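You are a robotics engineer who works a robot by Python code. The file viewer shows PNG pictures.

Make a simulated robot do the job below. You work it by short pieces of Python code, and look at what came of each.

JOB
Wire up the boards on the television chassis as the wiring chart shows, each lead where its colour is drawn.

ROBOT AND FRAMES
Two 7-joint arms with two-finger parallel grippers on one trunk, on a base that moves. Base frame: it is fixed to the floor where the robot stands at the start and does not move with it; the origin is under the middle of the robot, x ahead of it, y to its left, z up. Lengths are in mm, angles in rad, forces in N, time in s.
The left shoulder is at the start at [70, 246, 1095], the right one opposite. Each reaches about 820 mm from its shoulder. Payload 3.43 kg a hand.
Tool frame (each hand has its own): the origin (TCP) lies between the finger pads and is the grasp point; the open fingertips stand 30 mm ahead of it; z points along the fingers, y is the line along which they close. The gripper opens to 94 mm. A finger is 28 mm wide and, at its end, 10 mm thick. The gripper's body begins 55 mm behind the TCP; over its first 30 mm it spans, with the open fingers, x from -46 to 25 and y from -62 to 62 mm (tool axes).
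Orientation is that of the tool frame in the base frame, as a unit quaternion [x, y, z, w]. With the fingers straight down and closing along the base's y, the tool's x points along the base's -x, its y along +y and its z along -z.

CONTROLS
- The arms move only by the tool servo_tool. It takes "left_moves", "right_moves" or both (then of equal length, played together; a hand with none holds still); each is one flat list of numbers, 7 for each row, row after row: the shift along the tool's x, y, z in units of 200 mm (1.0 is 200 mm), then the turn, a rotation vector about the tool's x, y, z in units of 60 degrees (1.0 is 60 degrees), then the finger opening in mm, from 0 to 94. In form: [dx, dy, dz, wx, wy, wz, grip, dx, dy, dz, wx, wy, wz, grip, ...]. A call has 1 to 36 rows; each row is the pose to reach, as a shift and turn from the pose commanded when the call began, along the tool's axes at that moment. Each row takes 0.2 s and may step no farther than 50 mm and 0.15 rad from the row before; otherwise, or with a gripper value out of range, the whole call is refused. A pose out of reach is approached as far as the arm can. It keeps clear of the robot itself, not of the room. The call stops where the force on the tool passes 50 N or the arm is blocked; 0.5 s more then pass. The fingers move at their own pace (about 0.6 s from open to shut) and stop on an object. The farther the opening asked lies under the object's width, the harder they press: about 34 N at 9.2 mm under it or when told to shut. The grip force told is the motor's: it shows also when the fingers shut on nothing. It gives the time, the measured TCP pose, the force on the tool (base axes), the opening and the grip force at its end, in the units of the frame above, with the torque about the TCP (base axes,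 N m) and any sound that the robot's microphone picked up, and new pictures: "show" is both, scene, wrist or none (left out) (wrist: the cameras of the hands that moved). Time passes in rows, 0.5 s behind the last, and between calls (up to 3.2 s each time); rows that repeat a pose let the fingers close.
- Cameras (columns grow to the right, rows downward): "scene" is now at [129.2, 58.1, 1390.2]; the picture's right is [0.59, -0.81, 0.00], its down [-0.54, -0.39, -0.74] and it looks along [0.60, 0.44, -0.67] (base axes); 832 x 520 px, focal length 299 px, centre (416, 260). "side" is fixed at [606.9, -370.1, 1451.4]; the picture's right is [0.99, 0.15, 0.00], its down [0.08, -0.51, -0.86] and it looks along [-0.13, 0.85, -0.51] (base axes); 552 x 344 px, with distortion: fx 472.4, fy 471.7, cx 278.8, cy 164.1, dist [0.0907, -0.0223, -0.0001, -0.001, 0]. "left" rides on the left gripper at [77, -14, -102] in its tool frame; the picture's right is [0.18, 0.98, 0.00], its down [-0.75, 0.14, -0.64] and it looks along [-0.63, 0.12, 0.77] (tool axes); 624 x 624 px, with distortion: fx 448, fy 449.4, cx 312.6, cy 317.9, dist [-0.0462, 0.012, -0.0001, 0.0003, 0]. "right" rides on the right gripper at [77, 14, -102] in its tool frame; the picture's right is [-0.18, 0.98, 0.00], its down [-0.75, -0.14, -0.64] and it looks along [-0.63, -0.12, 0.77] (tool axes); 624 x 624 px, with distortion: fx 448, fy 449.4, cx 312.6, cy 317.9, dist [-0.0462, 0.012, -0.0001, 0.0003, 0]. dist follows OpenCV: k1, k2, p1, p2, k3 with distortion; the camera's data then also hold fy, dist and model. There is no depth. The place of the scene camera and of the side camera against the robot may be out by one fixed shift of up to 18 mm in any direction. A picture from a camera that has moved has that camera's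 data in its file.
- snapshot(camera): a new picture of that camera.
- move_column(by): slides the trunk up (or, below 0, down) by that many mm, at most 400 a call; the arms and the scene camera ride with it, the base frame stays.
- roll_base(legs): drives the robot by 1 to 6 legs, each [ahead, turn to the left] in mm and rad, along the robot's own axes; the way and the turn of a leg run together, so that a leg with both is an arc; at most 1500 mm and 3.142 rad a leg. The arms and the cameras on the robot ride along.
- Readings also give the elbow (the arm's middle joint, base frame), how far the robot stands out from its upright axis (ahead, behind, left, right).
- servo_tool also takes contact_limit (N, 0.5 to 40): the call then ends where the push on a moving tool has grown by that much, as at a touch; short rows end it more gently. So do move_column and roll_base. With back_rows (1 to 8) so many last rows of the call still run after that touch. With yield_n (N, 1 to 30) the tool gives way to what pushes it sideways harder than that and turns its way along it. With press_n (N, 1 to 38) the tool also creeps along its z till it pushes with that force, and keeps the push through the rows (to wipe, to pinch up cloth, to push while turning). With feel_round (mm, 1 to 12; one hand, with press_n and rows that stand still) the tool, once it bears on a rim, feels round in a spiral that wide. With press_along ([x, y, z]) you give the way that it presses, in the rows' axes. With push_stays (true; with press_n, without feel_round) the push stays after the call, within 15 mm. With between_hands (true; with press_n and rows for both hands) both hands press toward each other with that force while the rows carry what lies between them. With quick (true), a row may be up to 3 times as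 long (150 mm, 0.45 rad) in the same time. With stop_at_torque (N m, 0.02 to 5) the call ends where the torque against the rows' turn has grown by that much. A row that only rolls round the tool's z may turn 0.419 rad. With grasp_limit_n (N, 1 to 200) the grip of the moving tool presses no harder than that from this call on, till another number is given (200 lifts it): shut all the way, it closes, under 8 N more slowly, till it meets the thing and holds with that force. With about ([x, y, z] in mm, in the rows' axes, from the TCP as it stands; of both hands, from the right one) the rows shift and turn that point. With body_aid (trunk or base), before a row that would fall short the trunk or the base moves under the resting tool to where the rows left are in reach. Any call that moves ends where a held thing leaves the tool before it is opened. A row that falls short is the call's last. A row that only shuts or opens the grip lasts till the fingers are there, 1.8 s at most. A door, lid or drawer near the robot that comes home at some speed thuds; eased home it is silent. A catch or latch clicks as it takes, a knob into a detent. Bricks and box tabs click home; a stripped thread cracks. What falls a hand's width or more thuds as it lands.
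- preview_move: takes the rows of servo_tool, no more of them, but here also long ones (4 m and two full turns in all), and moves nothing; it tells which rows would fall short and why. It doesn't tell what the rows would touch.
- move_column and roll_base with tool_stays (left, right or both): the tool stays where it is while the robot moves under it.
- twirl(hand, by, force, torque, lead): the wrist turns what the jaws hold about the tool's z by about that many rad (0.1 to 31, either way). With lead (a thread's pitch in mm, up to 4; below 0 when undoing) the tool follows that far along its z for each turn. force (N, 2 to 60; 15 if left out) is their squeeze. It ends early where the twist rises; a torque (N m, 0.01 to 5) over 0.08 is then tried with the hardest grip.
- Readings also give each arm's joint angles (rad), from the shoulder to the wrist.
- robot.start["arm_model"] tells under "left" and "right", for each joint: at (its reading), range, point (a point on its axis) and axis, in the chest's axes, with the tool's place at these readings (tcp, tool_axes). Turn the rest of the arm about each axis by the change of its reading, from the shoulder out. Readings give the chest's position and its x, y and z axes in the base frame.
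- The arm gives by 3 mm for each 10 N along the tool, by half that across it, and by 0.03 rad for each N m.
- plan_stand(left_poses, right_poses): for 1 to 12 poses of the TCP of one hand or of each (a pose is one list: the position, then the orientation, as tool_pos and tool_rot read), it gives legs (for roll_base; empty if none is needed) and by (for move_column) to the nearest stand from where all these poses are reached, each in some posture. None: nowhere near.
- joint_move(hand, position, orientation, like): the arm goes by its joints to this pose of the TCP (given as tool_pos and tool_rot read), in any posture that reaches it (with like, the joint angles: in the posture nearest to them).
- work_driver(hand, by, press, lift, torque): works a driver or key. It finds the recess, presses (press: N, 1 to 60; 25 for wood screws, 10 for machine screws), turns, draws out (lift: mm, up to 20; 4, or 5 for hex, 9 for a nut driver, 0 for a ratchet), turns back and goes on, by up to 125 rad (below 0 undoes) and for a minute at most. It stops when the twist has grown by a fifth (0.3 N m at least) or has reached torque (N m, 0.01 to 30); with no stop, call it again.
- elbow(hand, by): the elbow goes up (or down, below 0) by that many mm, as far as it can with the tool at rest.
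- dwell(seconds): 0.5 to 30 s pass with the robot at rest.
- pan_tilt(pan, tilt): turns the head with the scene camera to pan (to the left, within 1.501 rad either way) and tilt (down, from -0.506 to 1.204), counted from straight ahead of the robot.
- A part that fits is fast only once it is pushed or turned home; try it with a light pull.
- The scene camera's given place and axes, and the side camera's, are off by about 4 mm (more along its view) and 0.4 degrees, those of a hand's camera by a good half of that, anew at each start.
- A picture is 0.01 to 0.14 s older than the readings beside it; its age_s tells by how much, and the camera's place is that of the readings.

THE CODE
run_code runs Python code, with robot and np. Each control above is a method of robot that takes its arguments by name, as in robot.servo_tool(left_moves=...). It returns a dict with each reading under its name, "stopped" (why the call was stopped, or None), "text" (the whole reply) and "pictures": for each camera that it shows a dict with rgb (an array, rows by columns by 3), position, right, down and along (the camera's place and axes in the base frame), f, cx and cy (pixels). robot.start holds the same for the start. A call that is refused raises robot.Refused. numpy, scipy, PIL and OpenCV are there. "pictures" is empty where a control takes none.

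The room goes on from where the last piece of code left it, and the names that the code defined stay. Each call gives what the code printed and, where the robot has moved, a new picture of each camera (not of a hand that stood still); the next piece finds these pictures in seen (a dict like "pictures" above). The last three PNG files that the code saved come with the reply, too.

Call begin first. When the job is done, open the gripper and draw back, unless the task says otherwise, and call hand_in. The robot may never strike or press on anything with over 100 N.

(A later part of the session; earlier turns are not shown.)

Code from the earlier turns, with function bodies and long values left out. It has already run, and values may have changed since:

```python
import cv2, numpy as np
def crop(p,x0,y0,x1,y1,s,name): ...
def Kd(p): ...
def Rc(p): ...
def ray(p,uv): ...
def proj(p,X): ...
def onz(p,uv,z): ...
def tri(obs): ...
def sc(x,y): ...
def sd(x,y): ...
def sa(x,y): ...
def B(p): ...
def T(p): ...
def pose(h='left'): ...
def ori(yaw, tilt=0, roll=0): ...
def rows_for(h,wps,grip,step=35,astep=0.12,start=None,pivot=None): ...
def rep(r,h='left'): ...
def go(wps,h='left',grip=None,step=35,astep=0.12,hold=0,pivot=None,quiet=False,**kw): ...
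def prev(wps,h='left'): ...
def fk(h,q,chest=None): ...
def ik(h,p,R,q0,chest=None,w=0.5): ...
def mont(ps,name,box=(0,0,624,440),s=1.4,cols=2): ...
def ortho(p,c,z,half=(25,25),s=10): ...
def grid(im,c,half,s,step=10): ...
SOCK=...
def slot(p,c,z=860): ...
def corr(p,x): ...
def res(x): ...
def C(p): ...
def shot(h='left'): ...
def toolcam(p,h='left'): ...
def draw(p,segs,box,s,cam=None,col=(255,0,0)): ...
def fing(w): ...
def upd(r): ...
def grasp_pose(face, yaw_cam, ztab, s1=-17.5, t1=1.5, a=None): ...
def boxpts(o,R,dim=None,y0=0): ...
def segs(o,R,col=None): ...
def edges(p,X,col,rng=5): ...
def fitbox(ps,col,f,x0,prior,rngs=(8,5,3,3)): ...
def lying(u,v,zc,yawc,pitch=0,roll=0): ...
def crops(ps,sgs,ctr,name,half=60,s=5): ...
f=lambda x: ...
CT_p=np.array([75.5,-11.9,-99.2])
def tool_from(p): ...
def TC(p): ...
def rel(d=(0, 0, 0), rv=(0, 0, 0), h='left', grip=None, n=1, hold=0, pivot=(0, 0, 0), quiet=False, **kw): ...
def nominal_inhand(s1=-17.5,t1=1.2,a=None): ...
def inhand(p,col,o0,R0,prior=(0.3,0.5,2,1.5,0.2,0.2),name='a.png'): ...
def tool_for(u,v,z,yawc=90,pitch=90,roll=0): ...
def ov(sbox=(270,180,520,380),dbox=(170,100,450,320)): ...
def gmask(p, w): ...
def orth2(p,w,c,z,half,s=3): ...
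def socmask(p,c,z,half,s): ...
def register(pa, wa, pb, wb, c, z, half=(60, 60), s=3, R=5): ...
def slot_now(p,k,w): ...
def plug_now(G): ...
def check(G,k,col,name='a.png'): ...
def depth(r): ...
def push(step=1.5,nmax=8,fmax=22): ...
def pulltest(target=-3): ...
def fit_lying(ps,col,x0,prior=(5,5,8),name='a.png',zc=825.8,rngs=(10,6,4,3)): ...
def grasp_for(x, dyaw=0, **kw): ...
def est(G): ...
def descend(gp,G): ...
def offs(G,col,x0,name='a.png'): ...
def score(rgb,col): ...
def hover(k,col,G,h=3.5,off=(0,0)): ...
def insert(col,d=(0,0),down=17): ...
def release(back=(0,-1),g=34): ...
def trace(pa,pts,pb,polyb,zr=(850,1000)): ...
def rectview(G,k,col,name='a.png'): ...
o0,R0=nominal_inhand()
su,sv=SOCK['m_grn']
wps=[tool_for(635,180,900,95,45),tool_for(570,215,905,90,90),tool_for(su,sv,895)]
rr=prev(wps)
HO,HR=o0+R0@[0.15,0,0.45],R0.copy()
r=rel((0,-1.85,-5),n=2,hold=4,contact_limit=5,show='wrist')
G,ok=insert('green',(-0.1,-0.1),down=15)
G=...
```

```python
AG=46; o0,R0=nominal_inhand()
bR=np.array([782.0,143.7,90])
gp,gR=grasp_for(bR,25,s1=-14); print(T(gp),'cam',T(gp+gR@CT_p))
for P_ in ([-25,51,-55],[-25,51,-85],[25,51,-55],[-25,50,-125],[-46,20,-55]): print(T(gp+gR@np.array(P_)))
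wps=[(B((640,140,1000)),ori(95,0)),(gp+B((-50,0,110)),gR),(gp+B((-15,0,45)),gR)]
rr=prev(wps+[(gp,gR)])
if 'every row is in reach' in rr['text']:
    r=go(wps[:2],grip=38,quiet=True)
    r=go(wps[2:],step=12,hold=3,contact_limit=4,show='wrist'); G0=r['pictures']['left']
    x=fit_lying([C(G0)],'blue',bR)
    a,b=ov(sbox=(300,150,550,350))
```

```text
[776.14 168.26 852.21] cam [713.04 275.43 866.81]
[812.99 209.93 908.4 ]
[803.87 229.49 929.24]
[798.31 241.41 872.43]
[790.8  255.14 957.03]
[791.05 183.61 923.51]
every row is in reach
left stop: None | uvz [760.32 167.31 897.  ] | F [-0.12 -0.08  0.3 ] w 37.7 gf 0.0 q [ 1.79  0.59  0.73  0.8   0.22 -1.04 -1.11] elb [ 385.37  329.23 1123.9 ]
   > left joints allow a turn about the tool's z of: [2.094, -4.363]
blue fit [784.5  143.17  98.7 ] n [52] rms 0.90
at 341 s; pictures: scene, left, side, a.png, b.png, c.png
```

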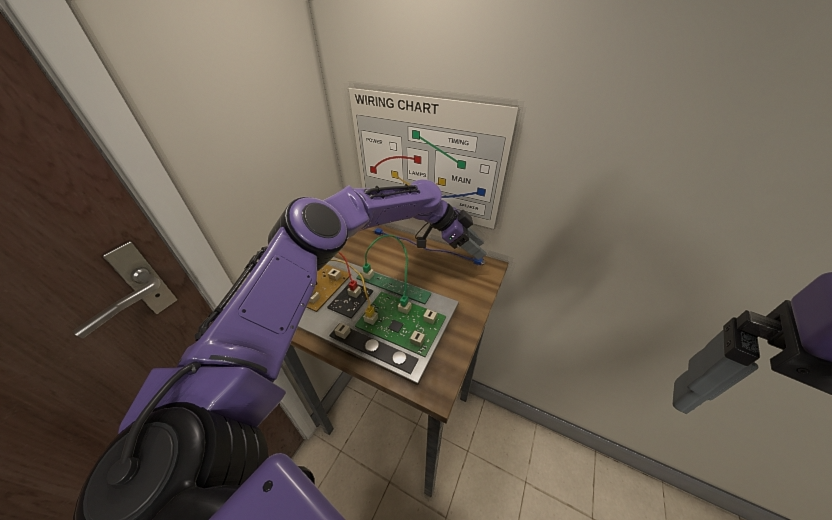

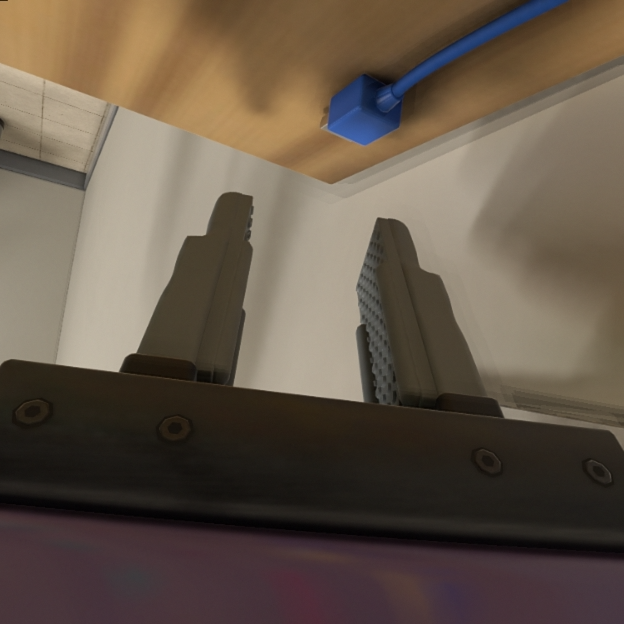

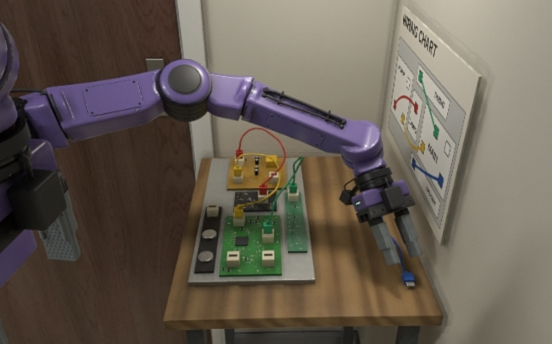

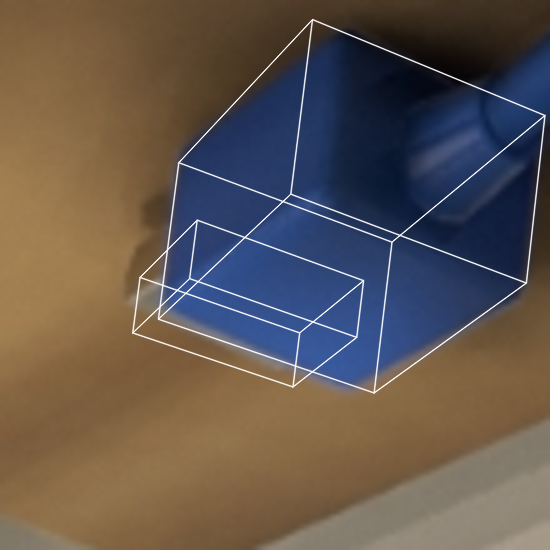

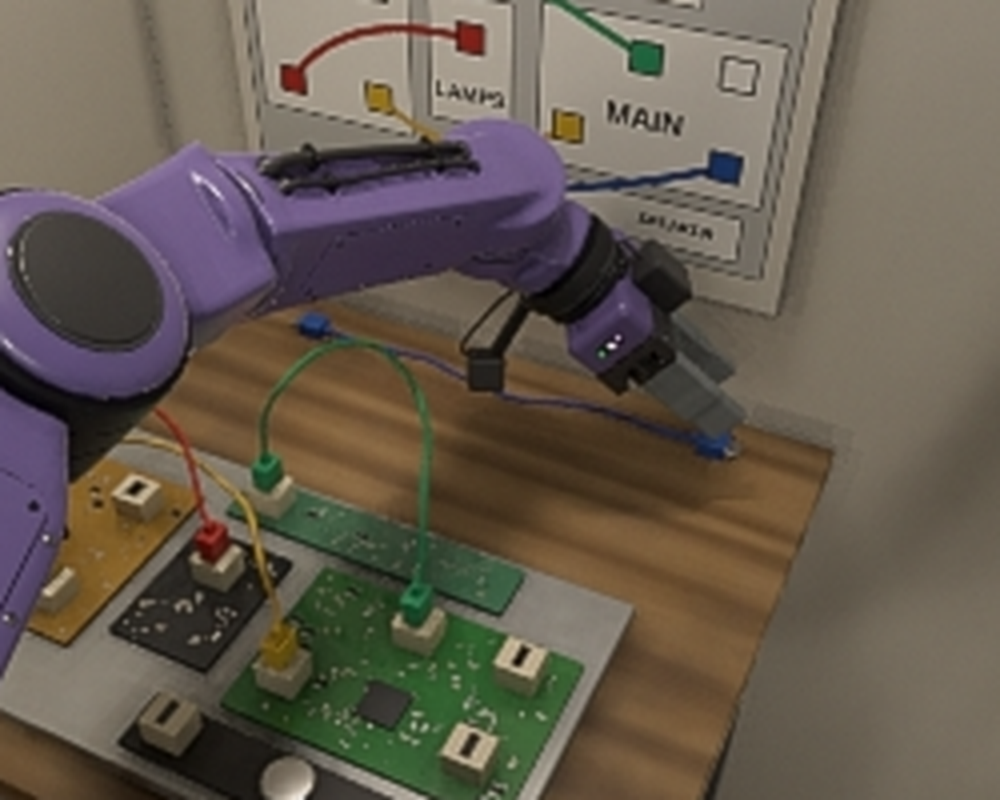

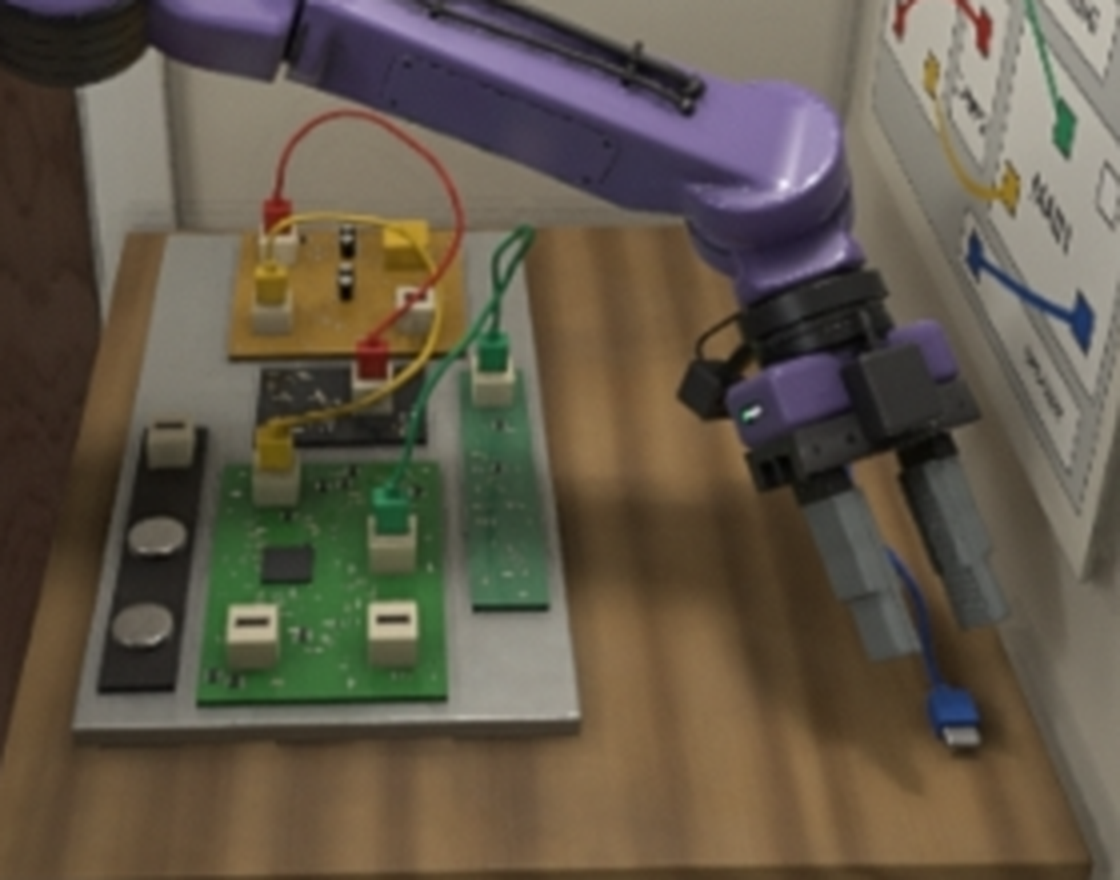

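```python
p,R=est(G0); d=T(gp-p); print(d)
r=rel((0,d[1],d[2]+14.5),n=6,contact_limit=3,quiet=True); print(r['stopped'])
r=rel((d[0],0,0),n=8,hold=2,contact_limit=2.5,show='wrist'); G0=r['pictures']['left']
if not r['stopped']:
    G1=descend(gp,G0); print(T(est(G1)[0]),T(gp))
    r=rel(grip=28,hold=2,quiet=True)
    r=rel(grip=17.5,hold=4,show='wrist'); G2=r['pictures']['left']
    r=rel(grip=26,hold=3,show='wrist'); G3=r['pictures']['left']
    mont([G1,G2,G3],'b.png',box=(230,150,410,300),s=3.2,cols=3)
    x,d=offs(G3,'blue',(786,143,115))
```

```text
[ 15.56   0.69 -44.38]
None
left stop: None | uvz [777.79 167.86 866.6 ] | F [ 0.11 -0.53  0.5 ] w 37.7 gf 0.0 q [ 1.62  0.48  0.79  0.53  0.29 -1.15 -1.13] elb [ 396.15  296.74 1086.  ]
   > left joints allow a turn about the tool's z of: [1.92, -4.189]
corr [ -1.     0.37 -15.1 ]
stopped in row 10 (left hand): the force on the tool changed by as much as was asked; the commanded pose now lies on the row's line, as far along as the tool got corner [781.49 158.5  820.07]
left stop: None | uvz [777.47 168.93 851.8 ] | F [ 0.07 -0.72 -0.8 ] w 37.7 gf 0.0 q [ 1.57  0.47  0.81  0.49  0.3  -1.15 -1.15] elb [ 393.92  292.17 1074.  ]
   > left joints allow a turn about the tool's z of: [1.92, -4.189]
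[776.2  168.7  850.92] [776.14 168.26 852.21]
left stop: None | uvz [775.61 168.76 851.4 ] | F [ 0.31 -0.56 -0.4 ] w 18.0 gf 0.8 q [ 1.58  0.47  0.81  0.5   0.3  -1.15 -1.15] elb [ 397.11  295.25 1072.9 ]
   > left joints allow a turn about the tool's z of: [1.92, -4.189]
left stop: None | uvz [775.81 168.72 851.2 ] | F [-0.17 -0.38  0.2 ] w 25.8 gf 0.0 q [ 1.57  0.47  0.81  0.49  0.3  -1.15 -1.15] elb [ 394.72  292.12 1075.9 ]
   > left joints allow a turn about the tool's z of: [1.92, -4.189]
blue fit [788.08 137.9  110.32   1.21] n [37] rms 0.53
offset from the planned place [ 0.99 -4.42  1.26]
at 353 s; pictures: scene, left, side, b.png, a.png
```

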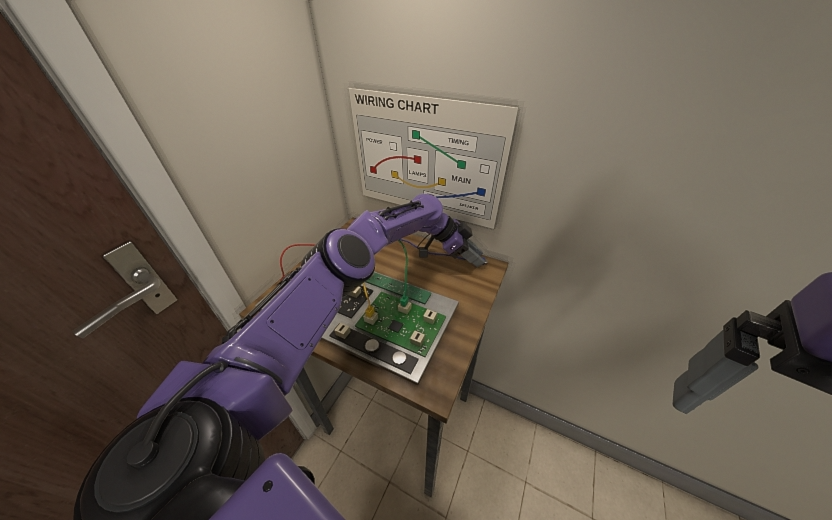

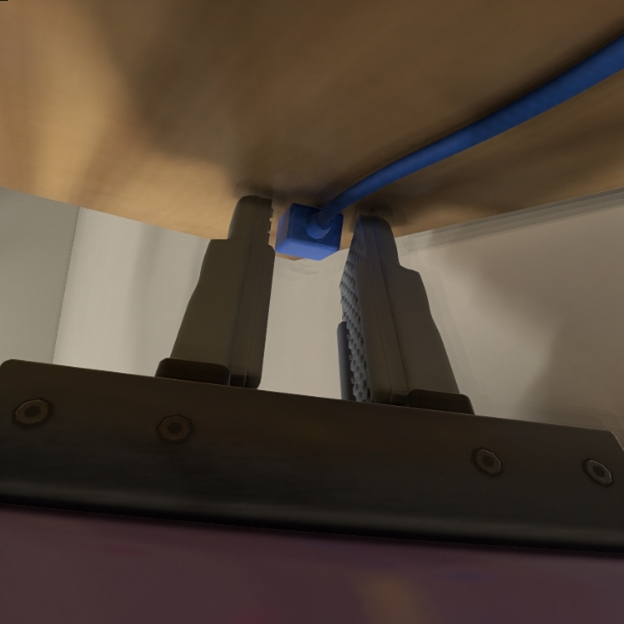

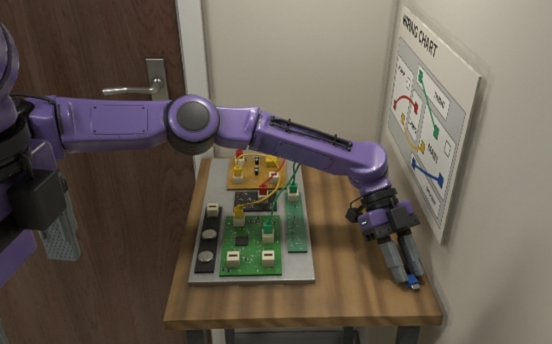

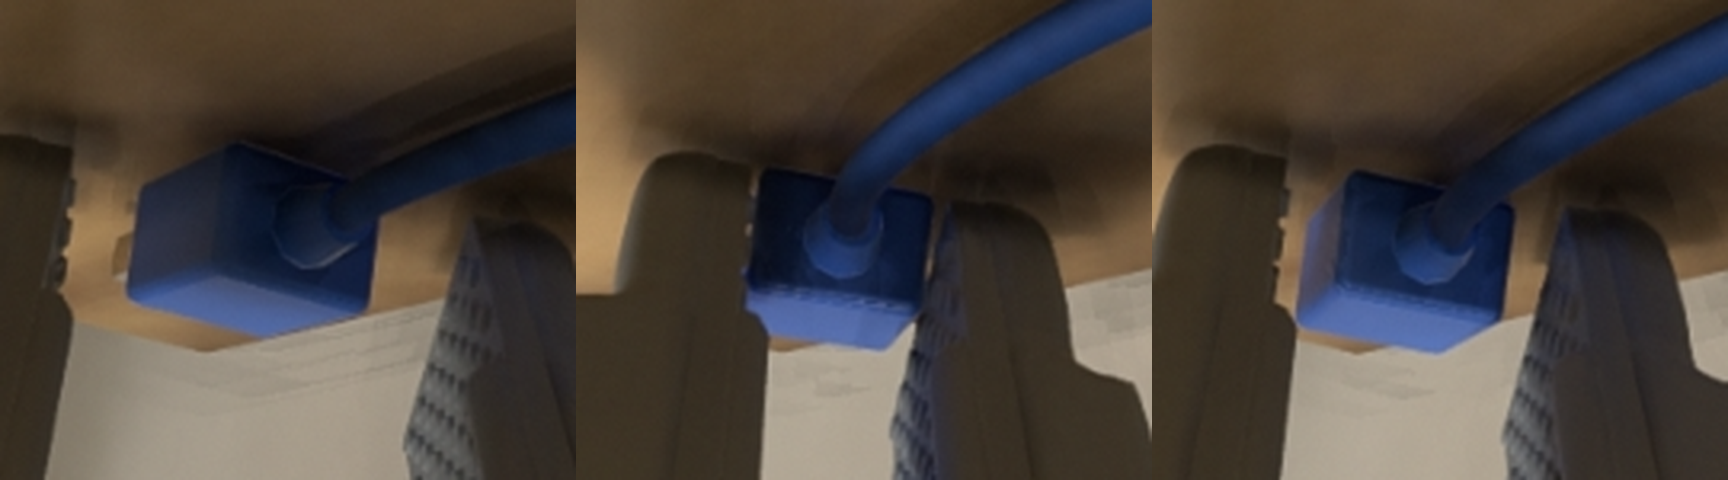

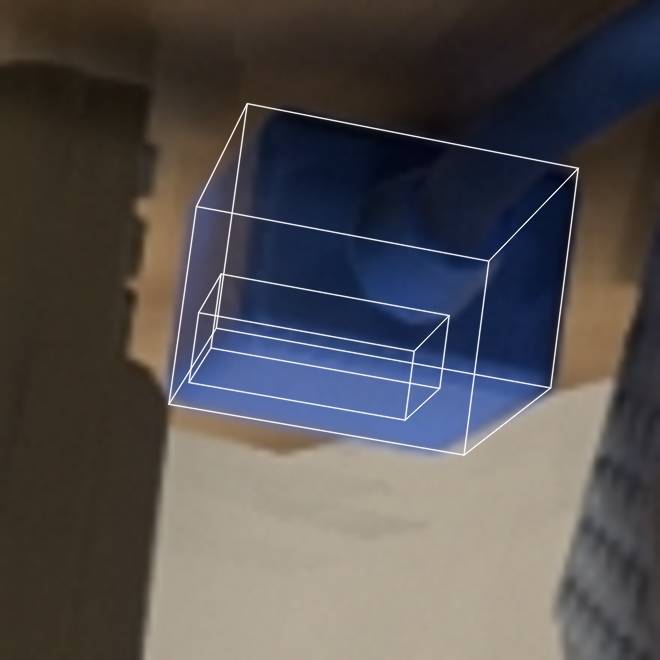

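```python
r=rel((1.2,-4,0),n=2,contact_limit=3,quiet=True); print(r['stopped'])
r=rel(grip=0,hold=5,show='wrist')
r=rel((-10,0,4),n=2,quiet=True)
r=rel((-58,-15,0),rv=(0,0,-18),pivot=(14,0,30),n=8,hold=1,show='wrist'); G2=r['pictures']['left']
r=rel((0,0,-3.7),n=3,hold=1,contact_limit=2.5,quiet=True); print(r['stopped'])
r=rel(grip=34,hold=3,quiet=True)
r=rel((0,0,46),n=5,hold=3,show='wrist'); G0=r['pictures']['left']
p,R=est(G0); f0=T(p+R@o0); print(f0)
bR=fit_lying([C(G0)],'blue',(f0[0]+1,f0[1]-5,97),prior=(5,8,4))
```

```text
None
left stop: None | uvz [778.28 163.2  853.3 ] | F [0.15 0.28 0.4 ] w 16.9 gf 34.2 q [ 1.57  0.45  0.81  0.46  0.31 -1.17 -1.14] elb [ 397.52  286.75 1069.7 ]
   > left joints allow a turn about the tool's z of: [1.92, -4.189]
left stop: None | uvz [714.38 151.71 855.9 ] | F [-0.2   0.04 -0.1 ] w 16.9 gf 34.2 q [ 1.7   0.61  0.8   0.82  0.26 -1.23 -1.31] elb [ 383.4   328.97 1104.2 ]
   > left joints allow a turn about the tool's z of: [1.92, -4.538]
None
left stop: None | uvz [712.8  150.26 899.3 ] | F [-0.65  0.32 -0.5 ] w 34.0 gf 0.1 q [ 1.81  0.63  0.78  0.89  0.24 -1.25 -1.23] elb [ 377.84  342.86 1130.5 ]
   > left joints allow a turn about the tool's z of: [1.92, -4.538]
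[716.21 121.08 872.87]
blue fit [715.11 117.55  92.79] n [49] rms 0.70
at 363 s; pictures: scene, left, side, a.png
```

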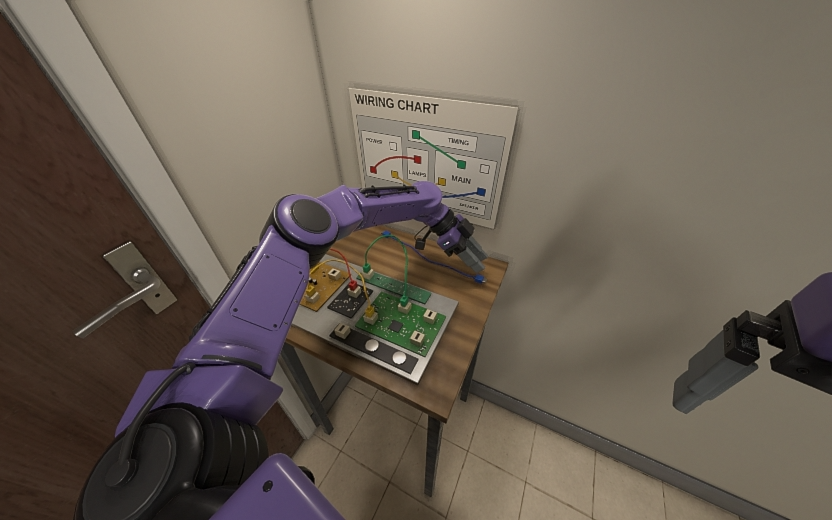

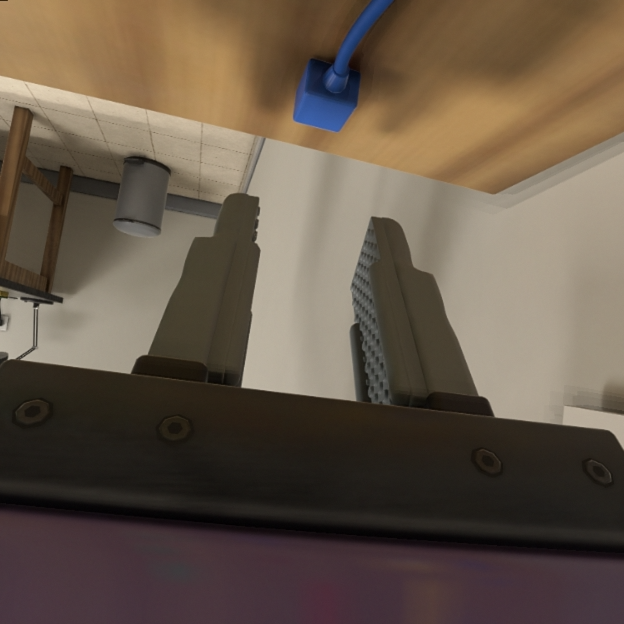

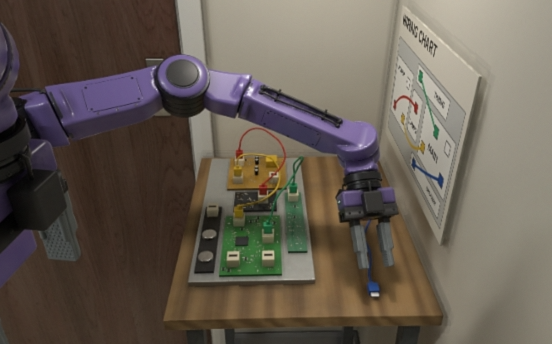

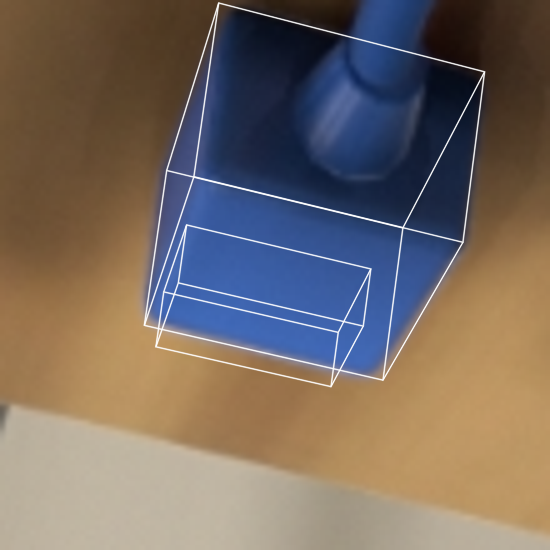

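```python
gp,gR=grasp_for((714.6,117.8,90),0)
r=go([(gp+[0,0,40],gR)],step=8,hold=3,show='wrist'); G0=r['pictures']['left']
bR=fit_lying([C(G0)],'blue',(714.6,117.8,90),prior=(5,8,2),name='b.png')
gp,gR=grasp_for(((bR[0]+714.6)/2,(bR[1]+117.8)/2,90),0)
G1=descend(gp,G0); print(T(est(G1)[0]),T(gp))
r=rel(grip=0,hold=5,show='wrist')
r=rel((0,0,40),n=5,hold=2,show='wrist'); G=r['pictures']['left']
HO,HR=o0+R0@[0.15,0,0.8],R0.copy()
crops([TC(G)],segs(HO,HR),HO,'a.png',half=50,s=6)
```

```text
left stop: None | uvz [714.87 146.44 892.6 ] | F [ 0.29 -0.66 -1.1 ] w 34.0 gf 0.1 q [ 1.7   0.54  0.84  0.67  0.32 -1.48 -1.25] elb [ 388.81  316.03 1105.6 ]
   > left joints allow a turn about the tool's z of: [1.92, -4.363]
blue fit [714.4  117.96  89.73] n [51] rms 0.54
corr [  0.11   0.63 -40.02]
stopped in row 9 (left hand): the force on the tool changed by as much as was asked; the commanded pose now lies on the row's line, as far along as the tool got corner [715.01 135.5  819.82]
left stop: None | uvz [716.02 147.25 851.1 ] | F [ 0.21 -0.54 -0.2 ] w 34.0 gf 0.1 q [ 1.59  0.5   0.86  0.57  0.34 -1.49 -1.31] elb [ 393.57  301.06 1078.7 ]
   > left joints allow a turn about the tool's z of: [1.745, -4.363]
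[714.79 147.34 851.4 ] [714.5  147.23 852.21]
left stop: None | uvz [714.42 147.94 852.  ] | F [-1.23 -0.09 -0.3 ] w 17.0 gf 33.5 q [ 1.59  0.5   0.85  0.57  0.34 -1.49 -1.31] elb [ 393.57  301.06 1078.7 ]
   > left joints allow a turn about the tool's z of: [1.745, -4.363]
left stop: None | uvz [716.22 147.22 891.6 ] | F [0.16 0.89 0.  ] w 17.0 gf 34.0 q [ 1.7   0.54  0.83  0.67  0.32 -1.48 -1.25] elb [ 392.89  314.39 1106.5 ]
   > left joints allow a turn about the tool's z of: [1.92, -4.363]
at 372 s; pictures: scene, left, side, b.png, a.png
```

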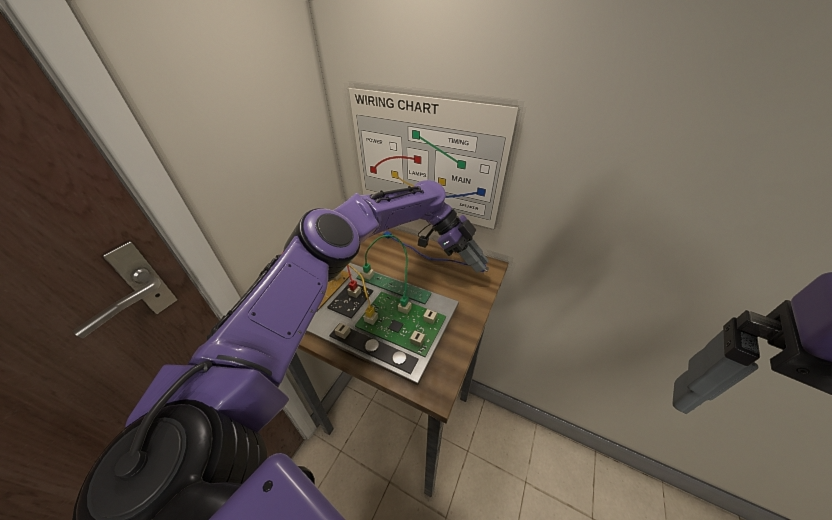

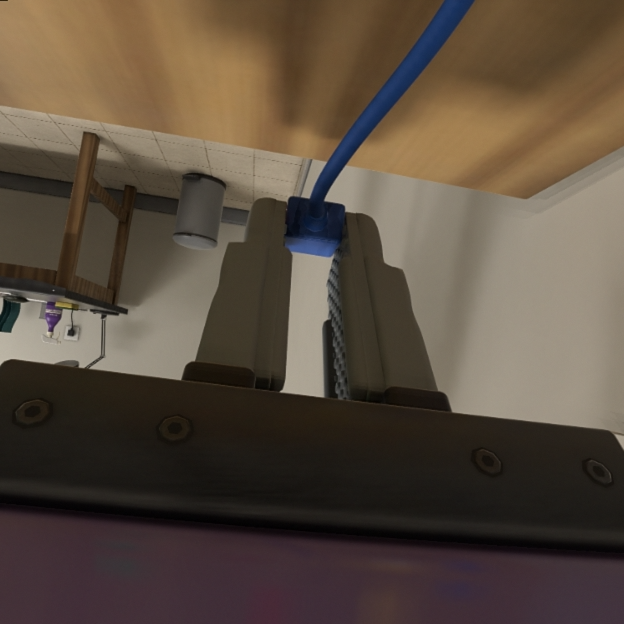

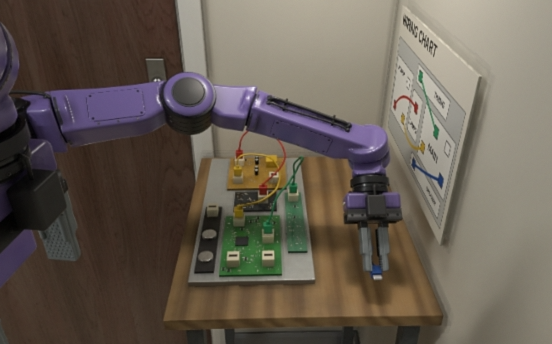

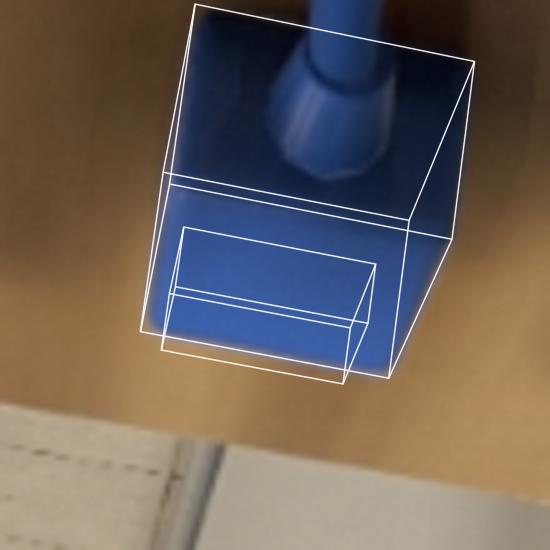

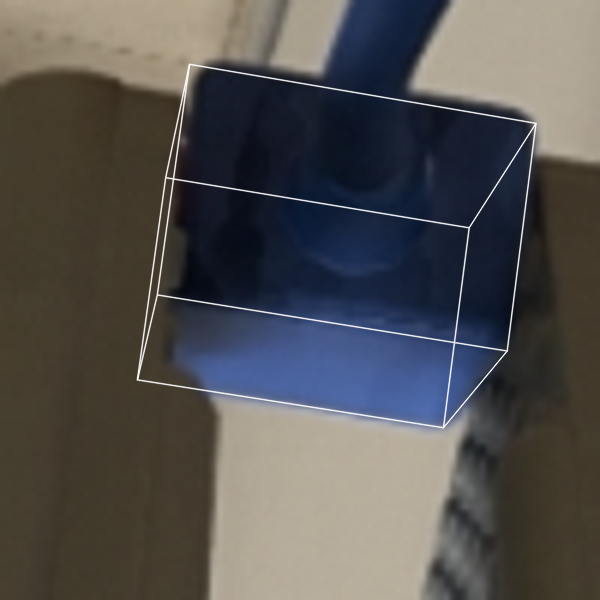

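```python
wps=[tool_for(690,30,890,88,15),tool_for(645,-50,920,85,45)]
rr=prev(wps+[tool_for(560,-20,925,90,75),tool_for(490,70,920,90,90),tool_for(464,190,900)])
if 'every row is in reach' in rr['text']:
    r=go(wps,step=14,astep=0.08,hold=2,pivot=HO,show='wrist')
    a,b=ov(sbox=(300,170,550,370))
```

```text
every row is in reach
left stop: None | uvz [642.81 -45.2  959.9 ] | F [-0.38  0.17  0.  ] w 17.0 gf 34.3 q [ 2.05 -0.1   0.52  0.78  0.06 -1.58 -0.57] elb [ 367.31  140.79 1200.8 ]
   > left joints allow a turn about the tool's z of: [2.793, -3.665]
at 376 s; pictures: scene, left, side, b.png, c.png
```

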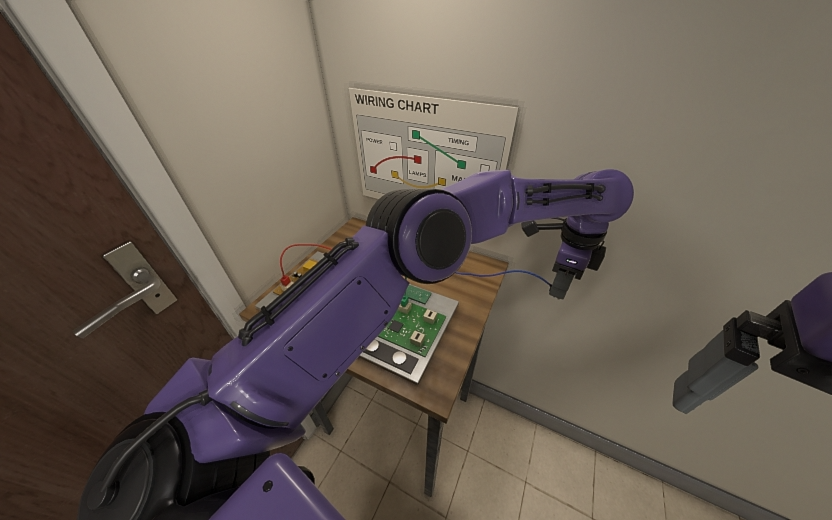

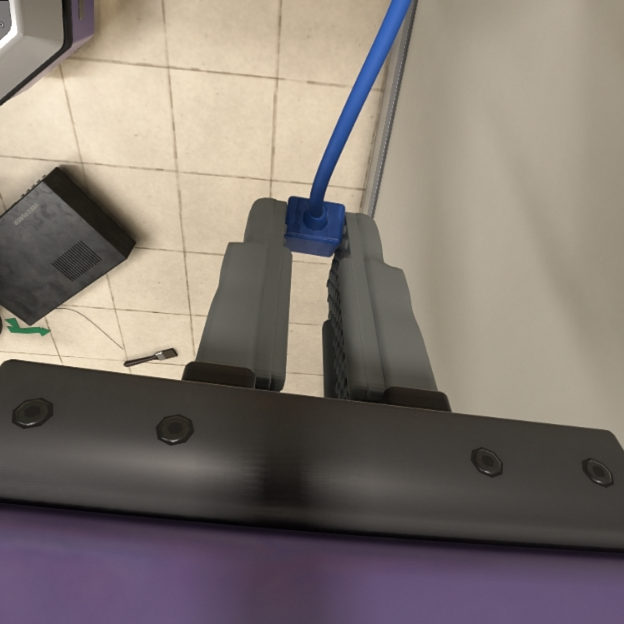

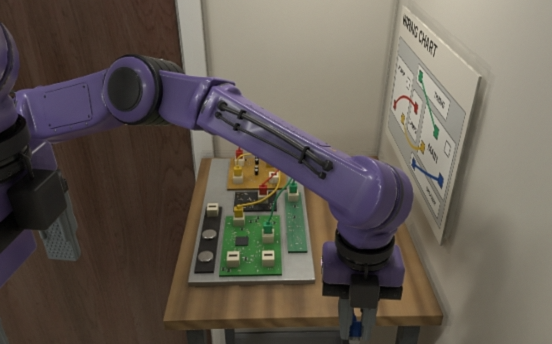

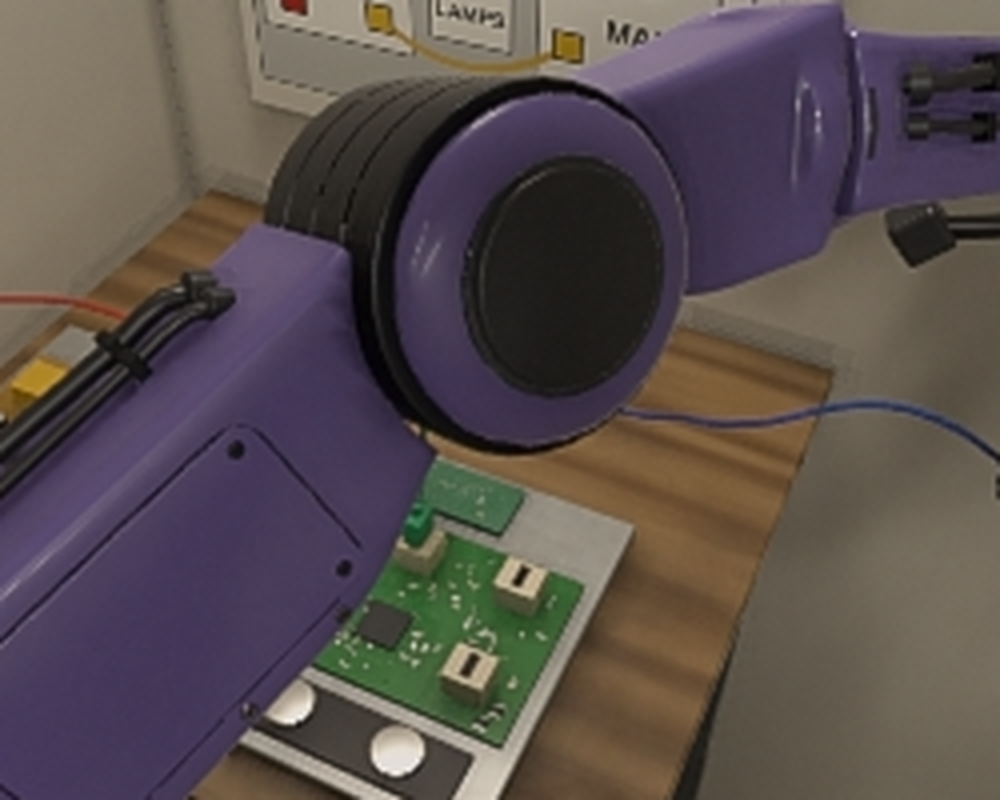

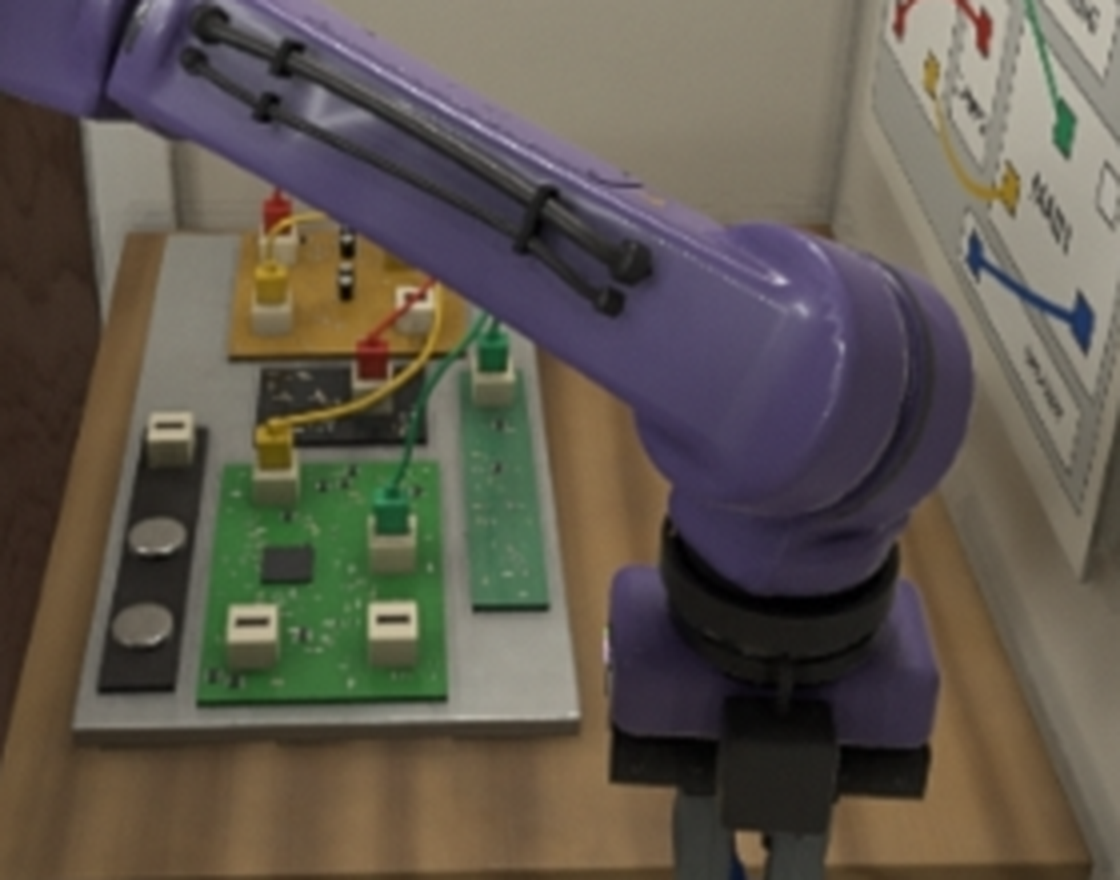

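```python
su,sv=SOCK['m_blue']
wps=[tool_for(560,-10,925,90,72),tool_for(490,80,915,90,90),tool_for(su,sv,893)]
r=go(wps,step=14,astep=0.08,hold=3,pivot=HO,show='wrist'); G=r['pictures']['left']
HO,HR=o0+R0@[0.15,0,0.55],R0.copy()
G=hover('m_blue','blue',G,h=8,off=(0,1))
crop(shot('side'),170,100,450,320,4,'c.png')
```

```text
left stop: None | uvz [465.89 165.11 922.5 ] | F [ 0.   -1.12 -1.2 ] w 17.0 gf 34.6 q [ 2.51 -0.01  0.38  1.93 -0.45 -1.54 -0.01] elb [ 298.88  183.22 1309.  ]
   > left joints allow a turn about the tool's z of: [4.014, -0.873]
move [ -1.71   0.91 -18.29] turn [-0.33  0.05  0.13]
left stop: None | uvz [463.3  164.86 904.7 ] | F [ 0.13  0.18 -0.3 ] w 17.0 gf 34.3 q [ 2.47 -0.02  0.37  1.93 -0.48 -1.48  0.  ] elb [ 304.76  179.13 1303.  ]
   > left joints allow a turn about the tool's z of: [4.014, -0.873]
tip [462.83 191.37 865.6 ] axis [-0.19  0.12 57.3 ] x [57.3  -0.11  0.19]
at 384 s; pictures: scene, left, side, a.png, b.png, c.png
```

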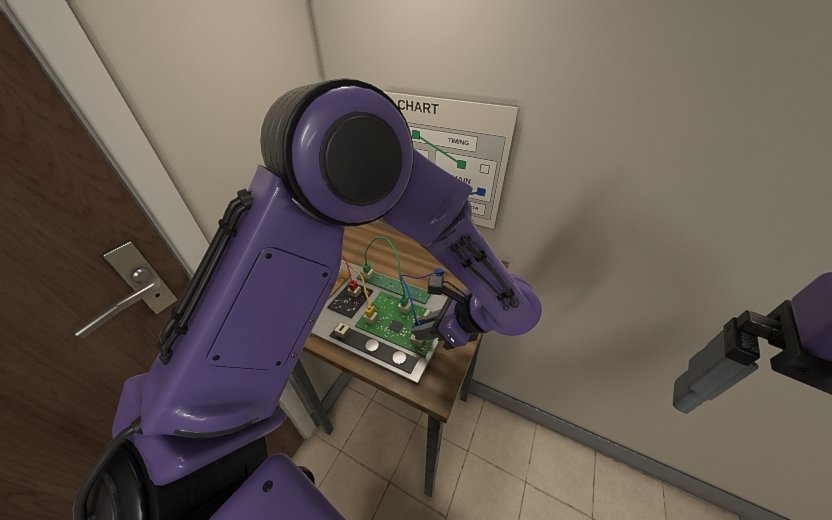

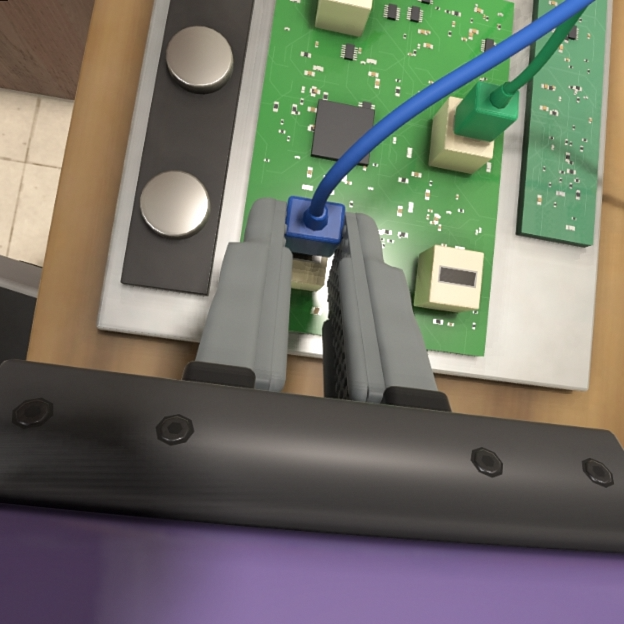

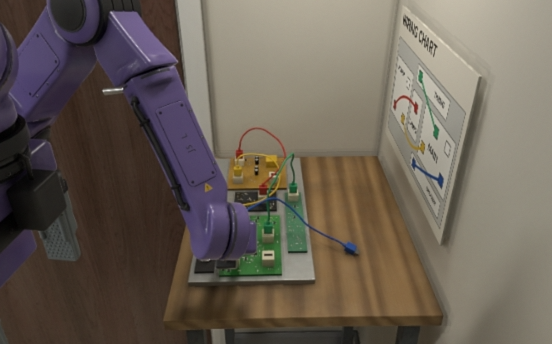

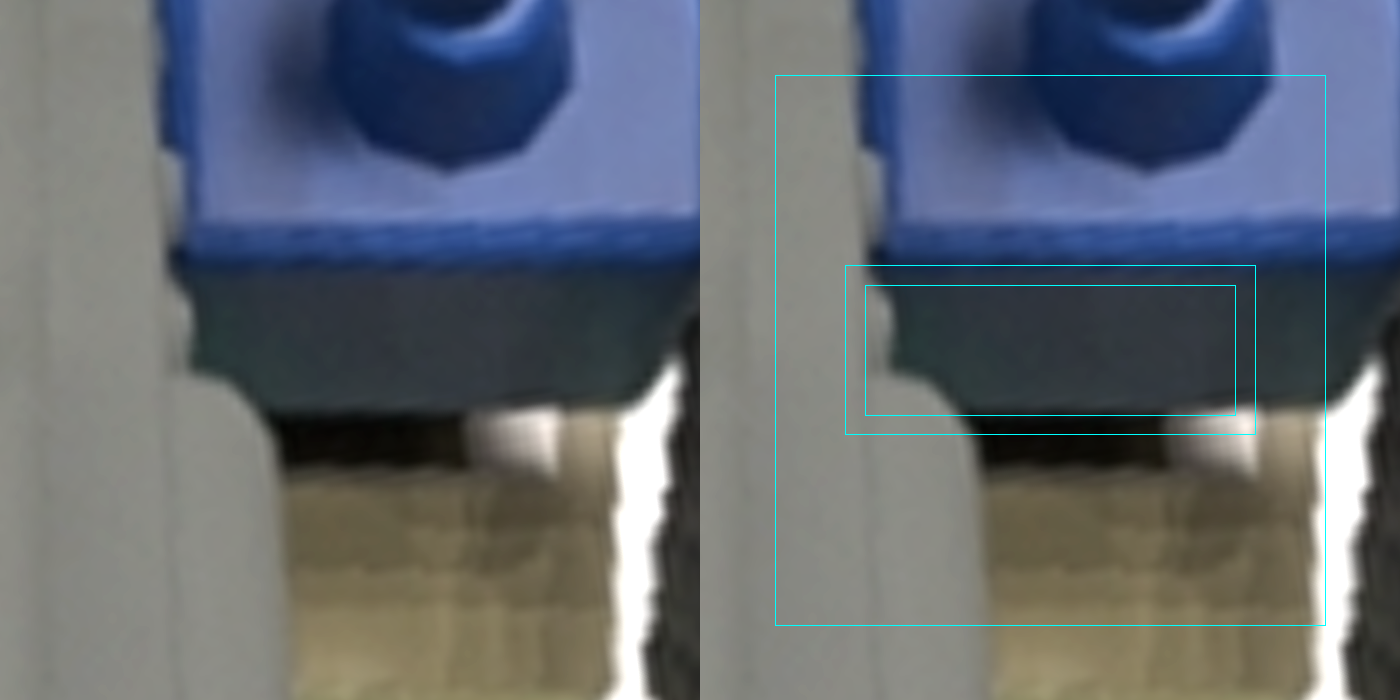

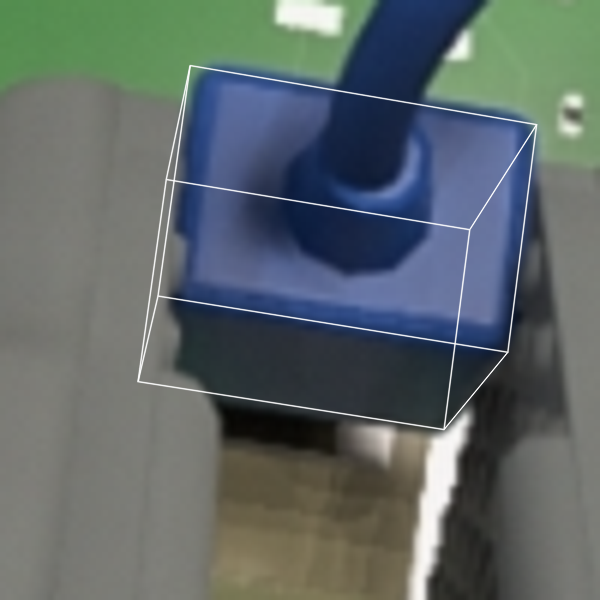

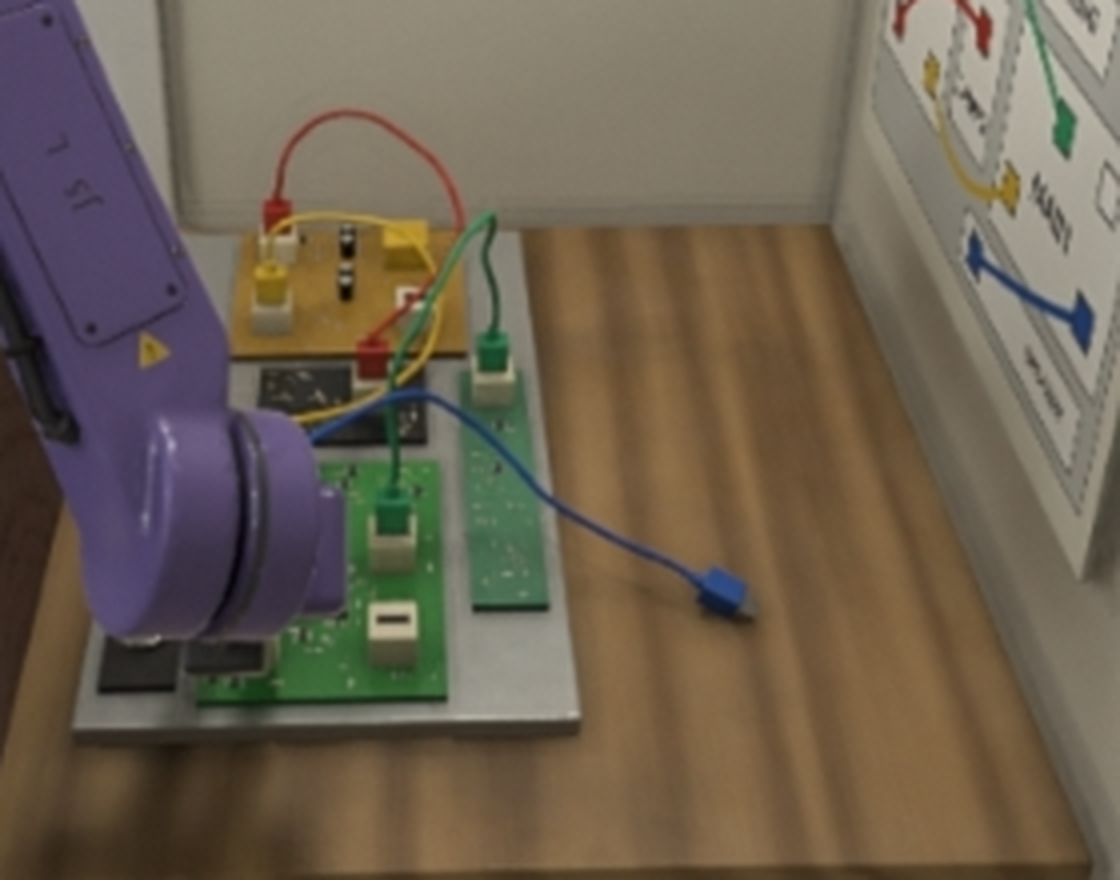

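```python
r=rel((0.1,-2.05,-5),n=2,hold=4,contact_limit=5,show='wrist'); G=r['pictures']['left']
rectview(G,'m_blue','blue')
```

```text
left stop: None | uvz [462.55 163.47 901.1 ] | F [0.48 0.42 0.  ] w 17.0 gf 33.7 q [ 2.46 -0.03  0.37  1.93 -0.49 -1.48  0.01] elb [ 311.58  174.66 1297.  ]
   > left joints allow a turn about the tool's z of: [4.014, -0.873]
tip [464.   189.86 860.38] axis [-0.21  0.14 57.3 ] x [57.3  -0.18  0.21]
at 386 s; pictures: scene, left, side, a.png, b.png
```

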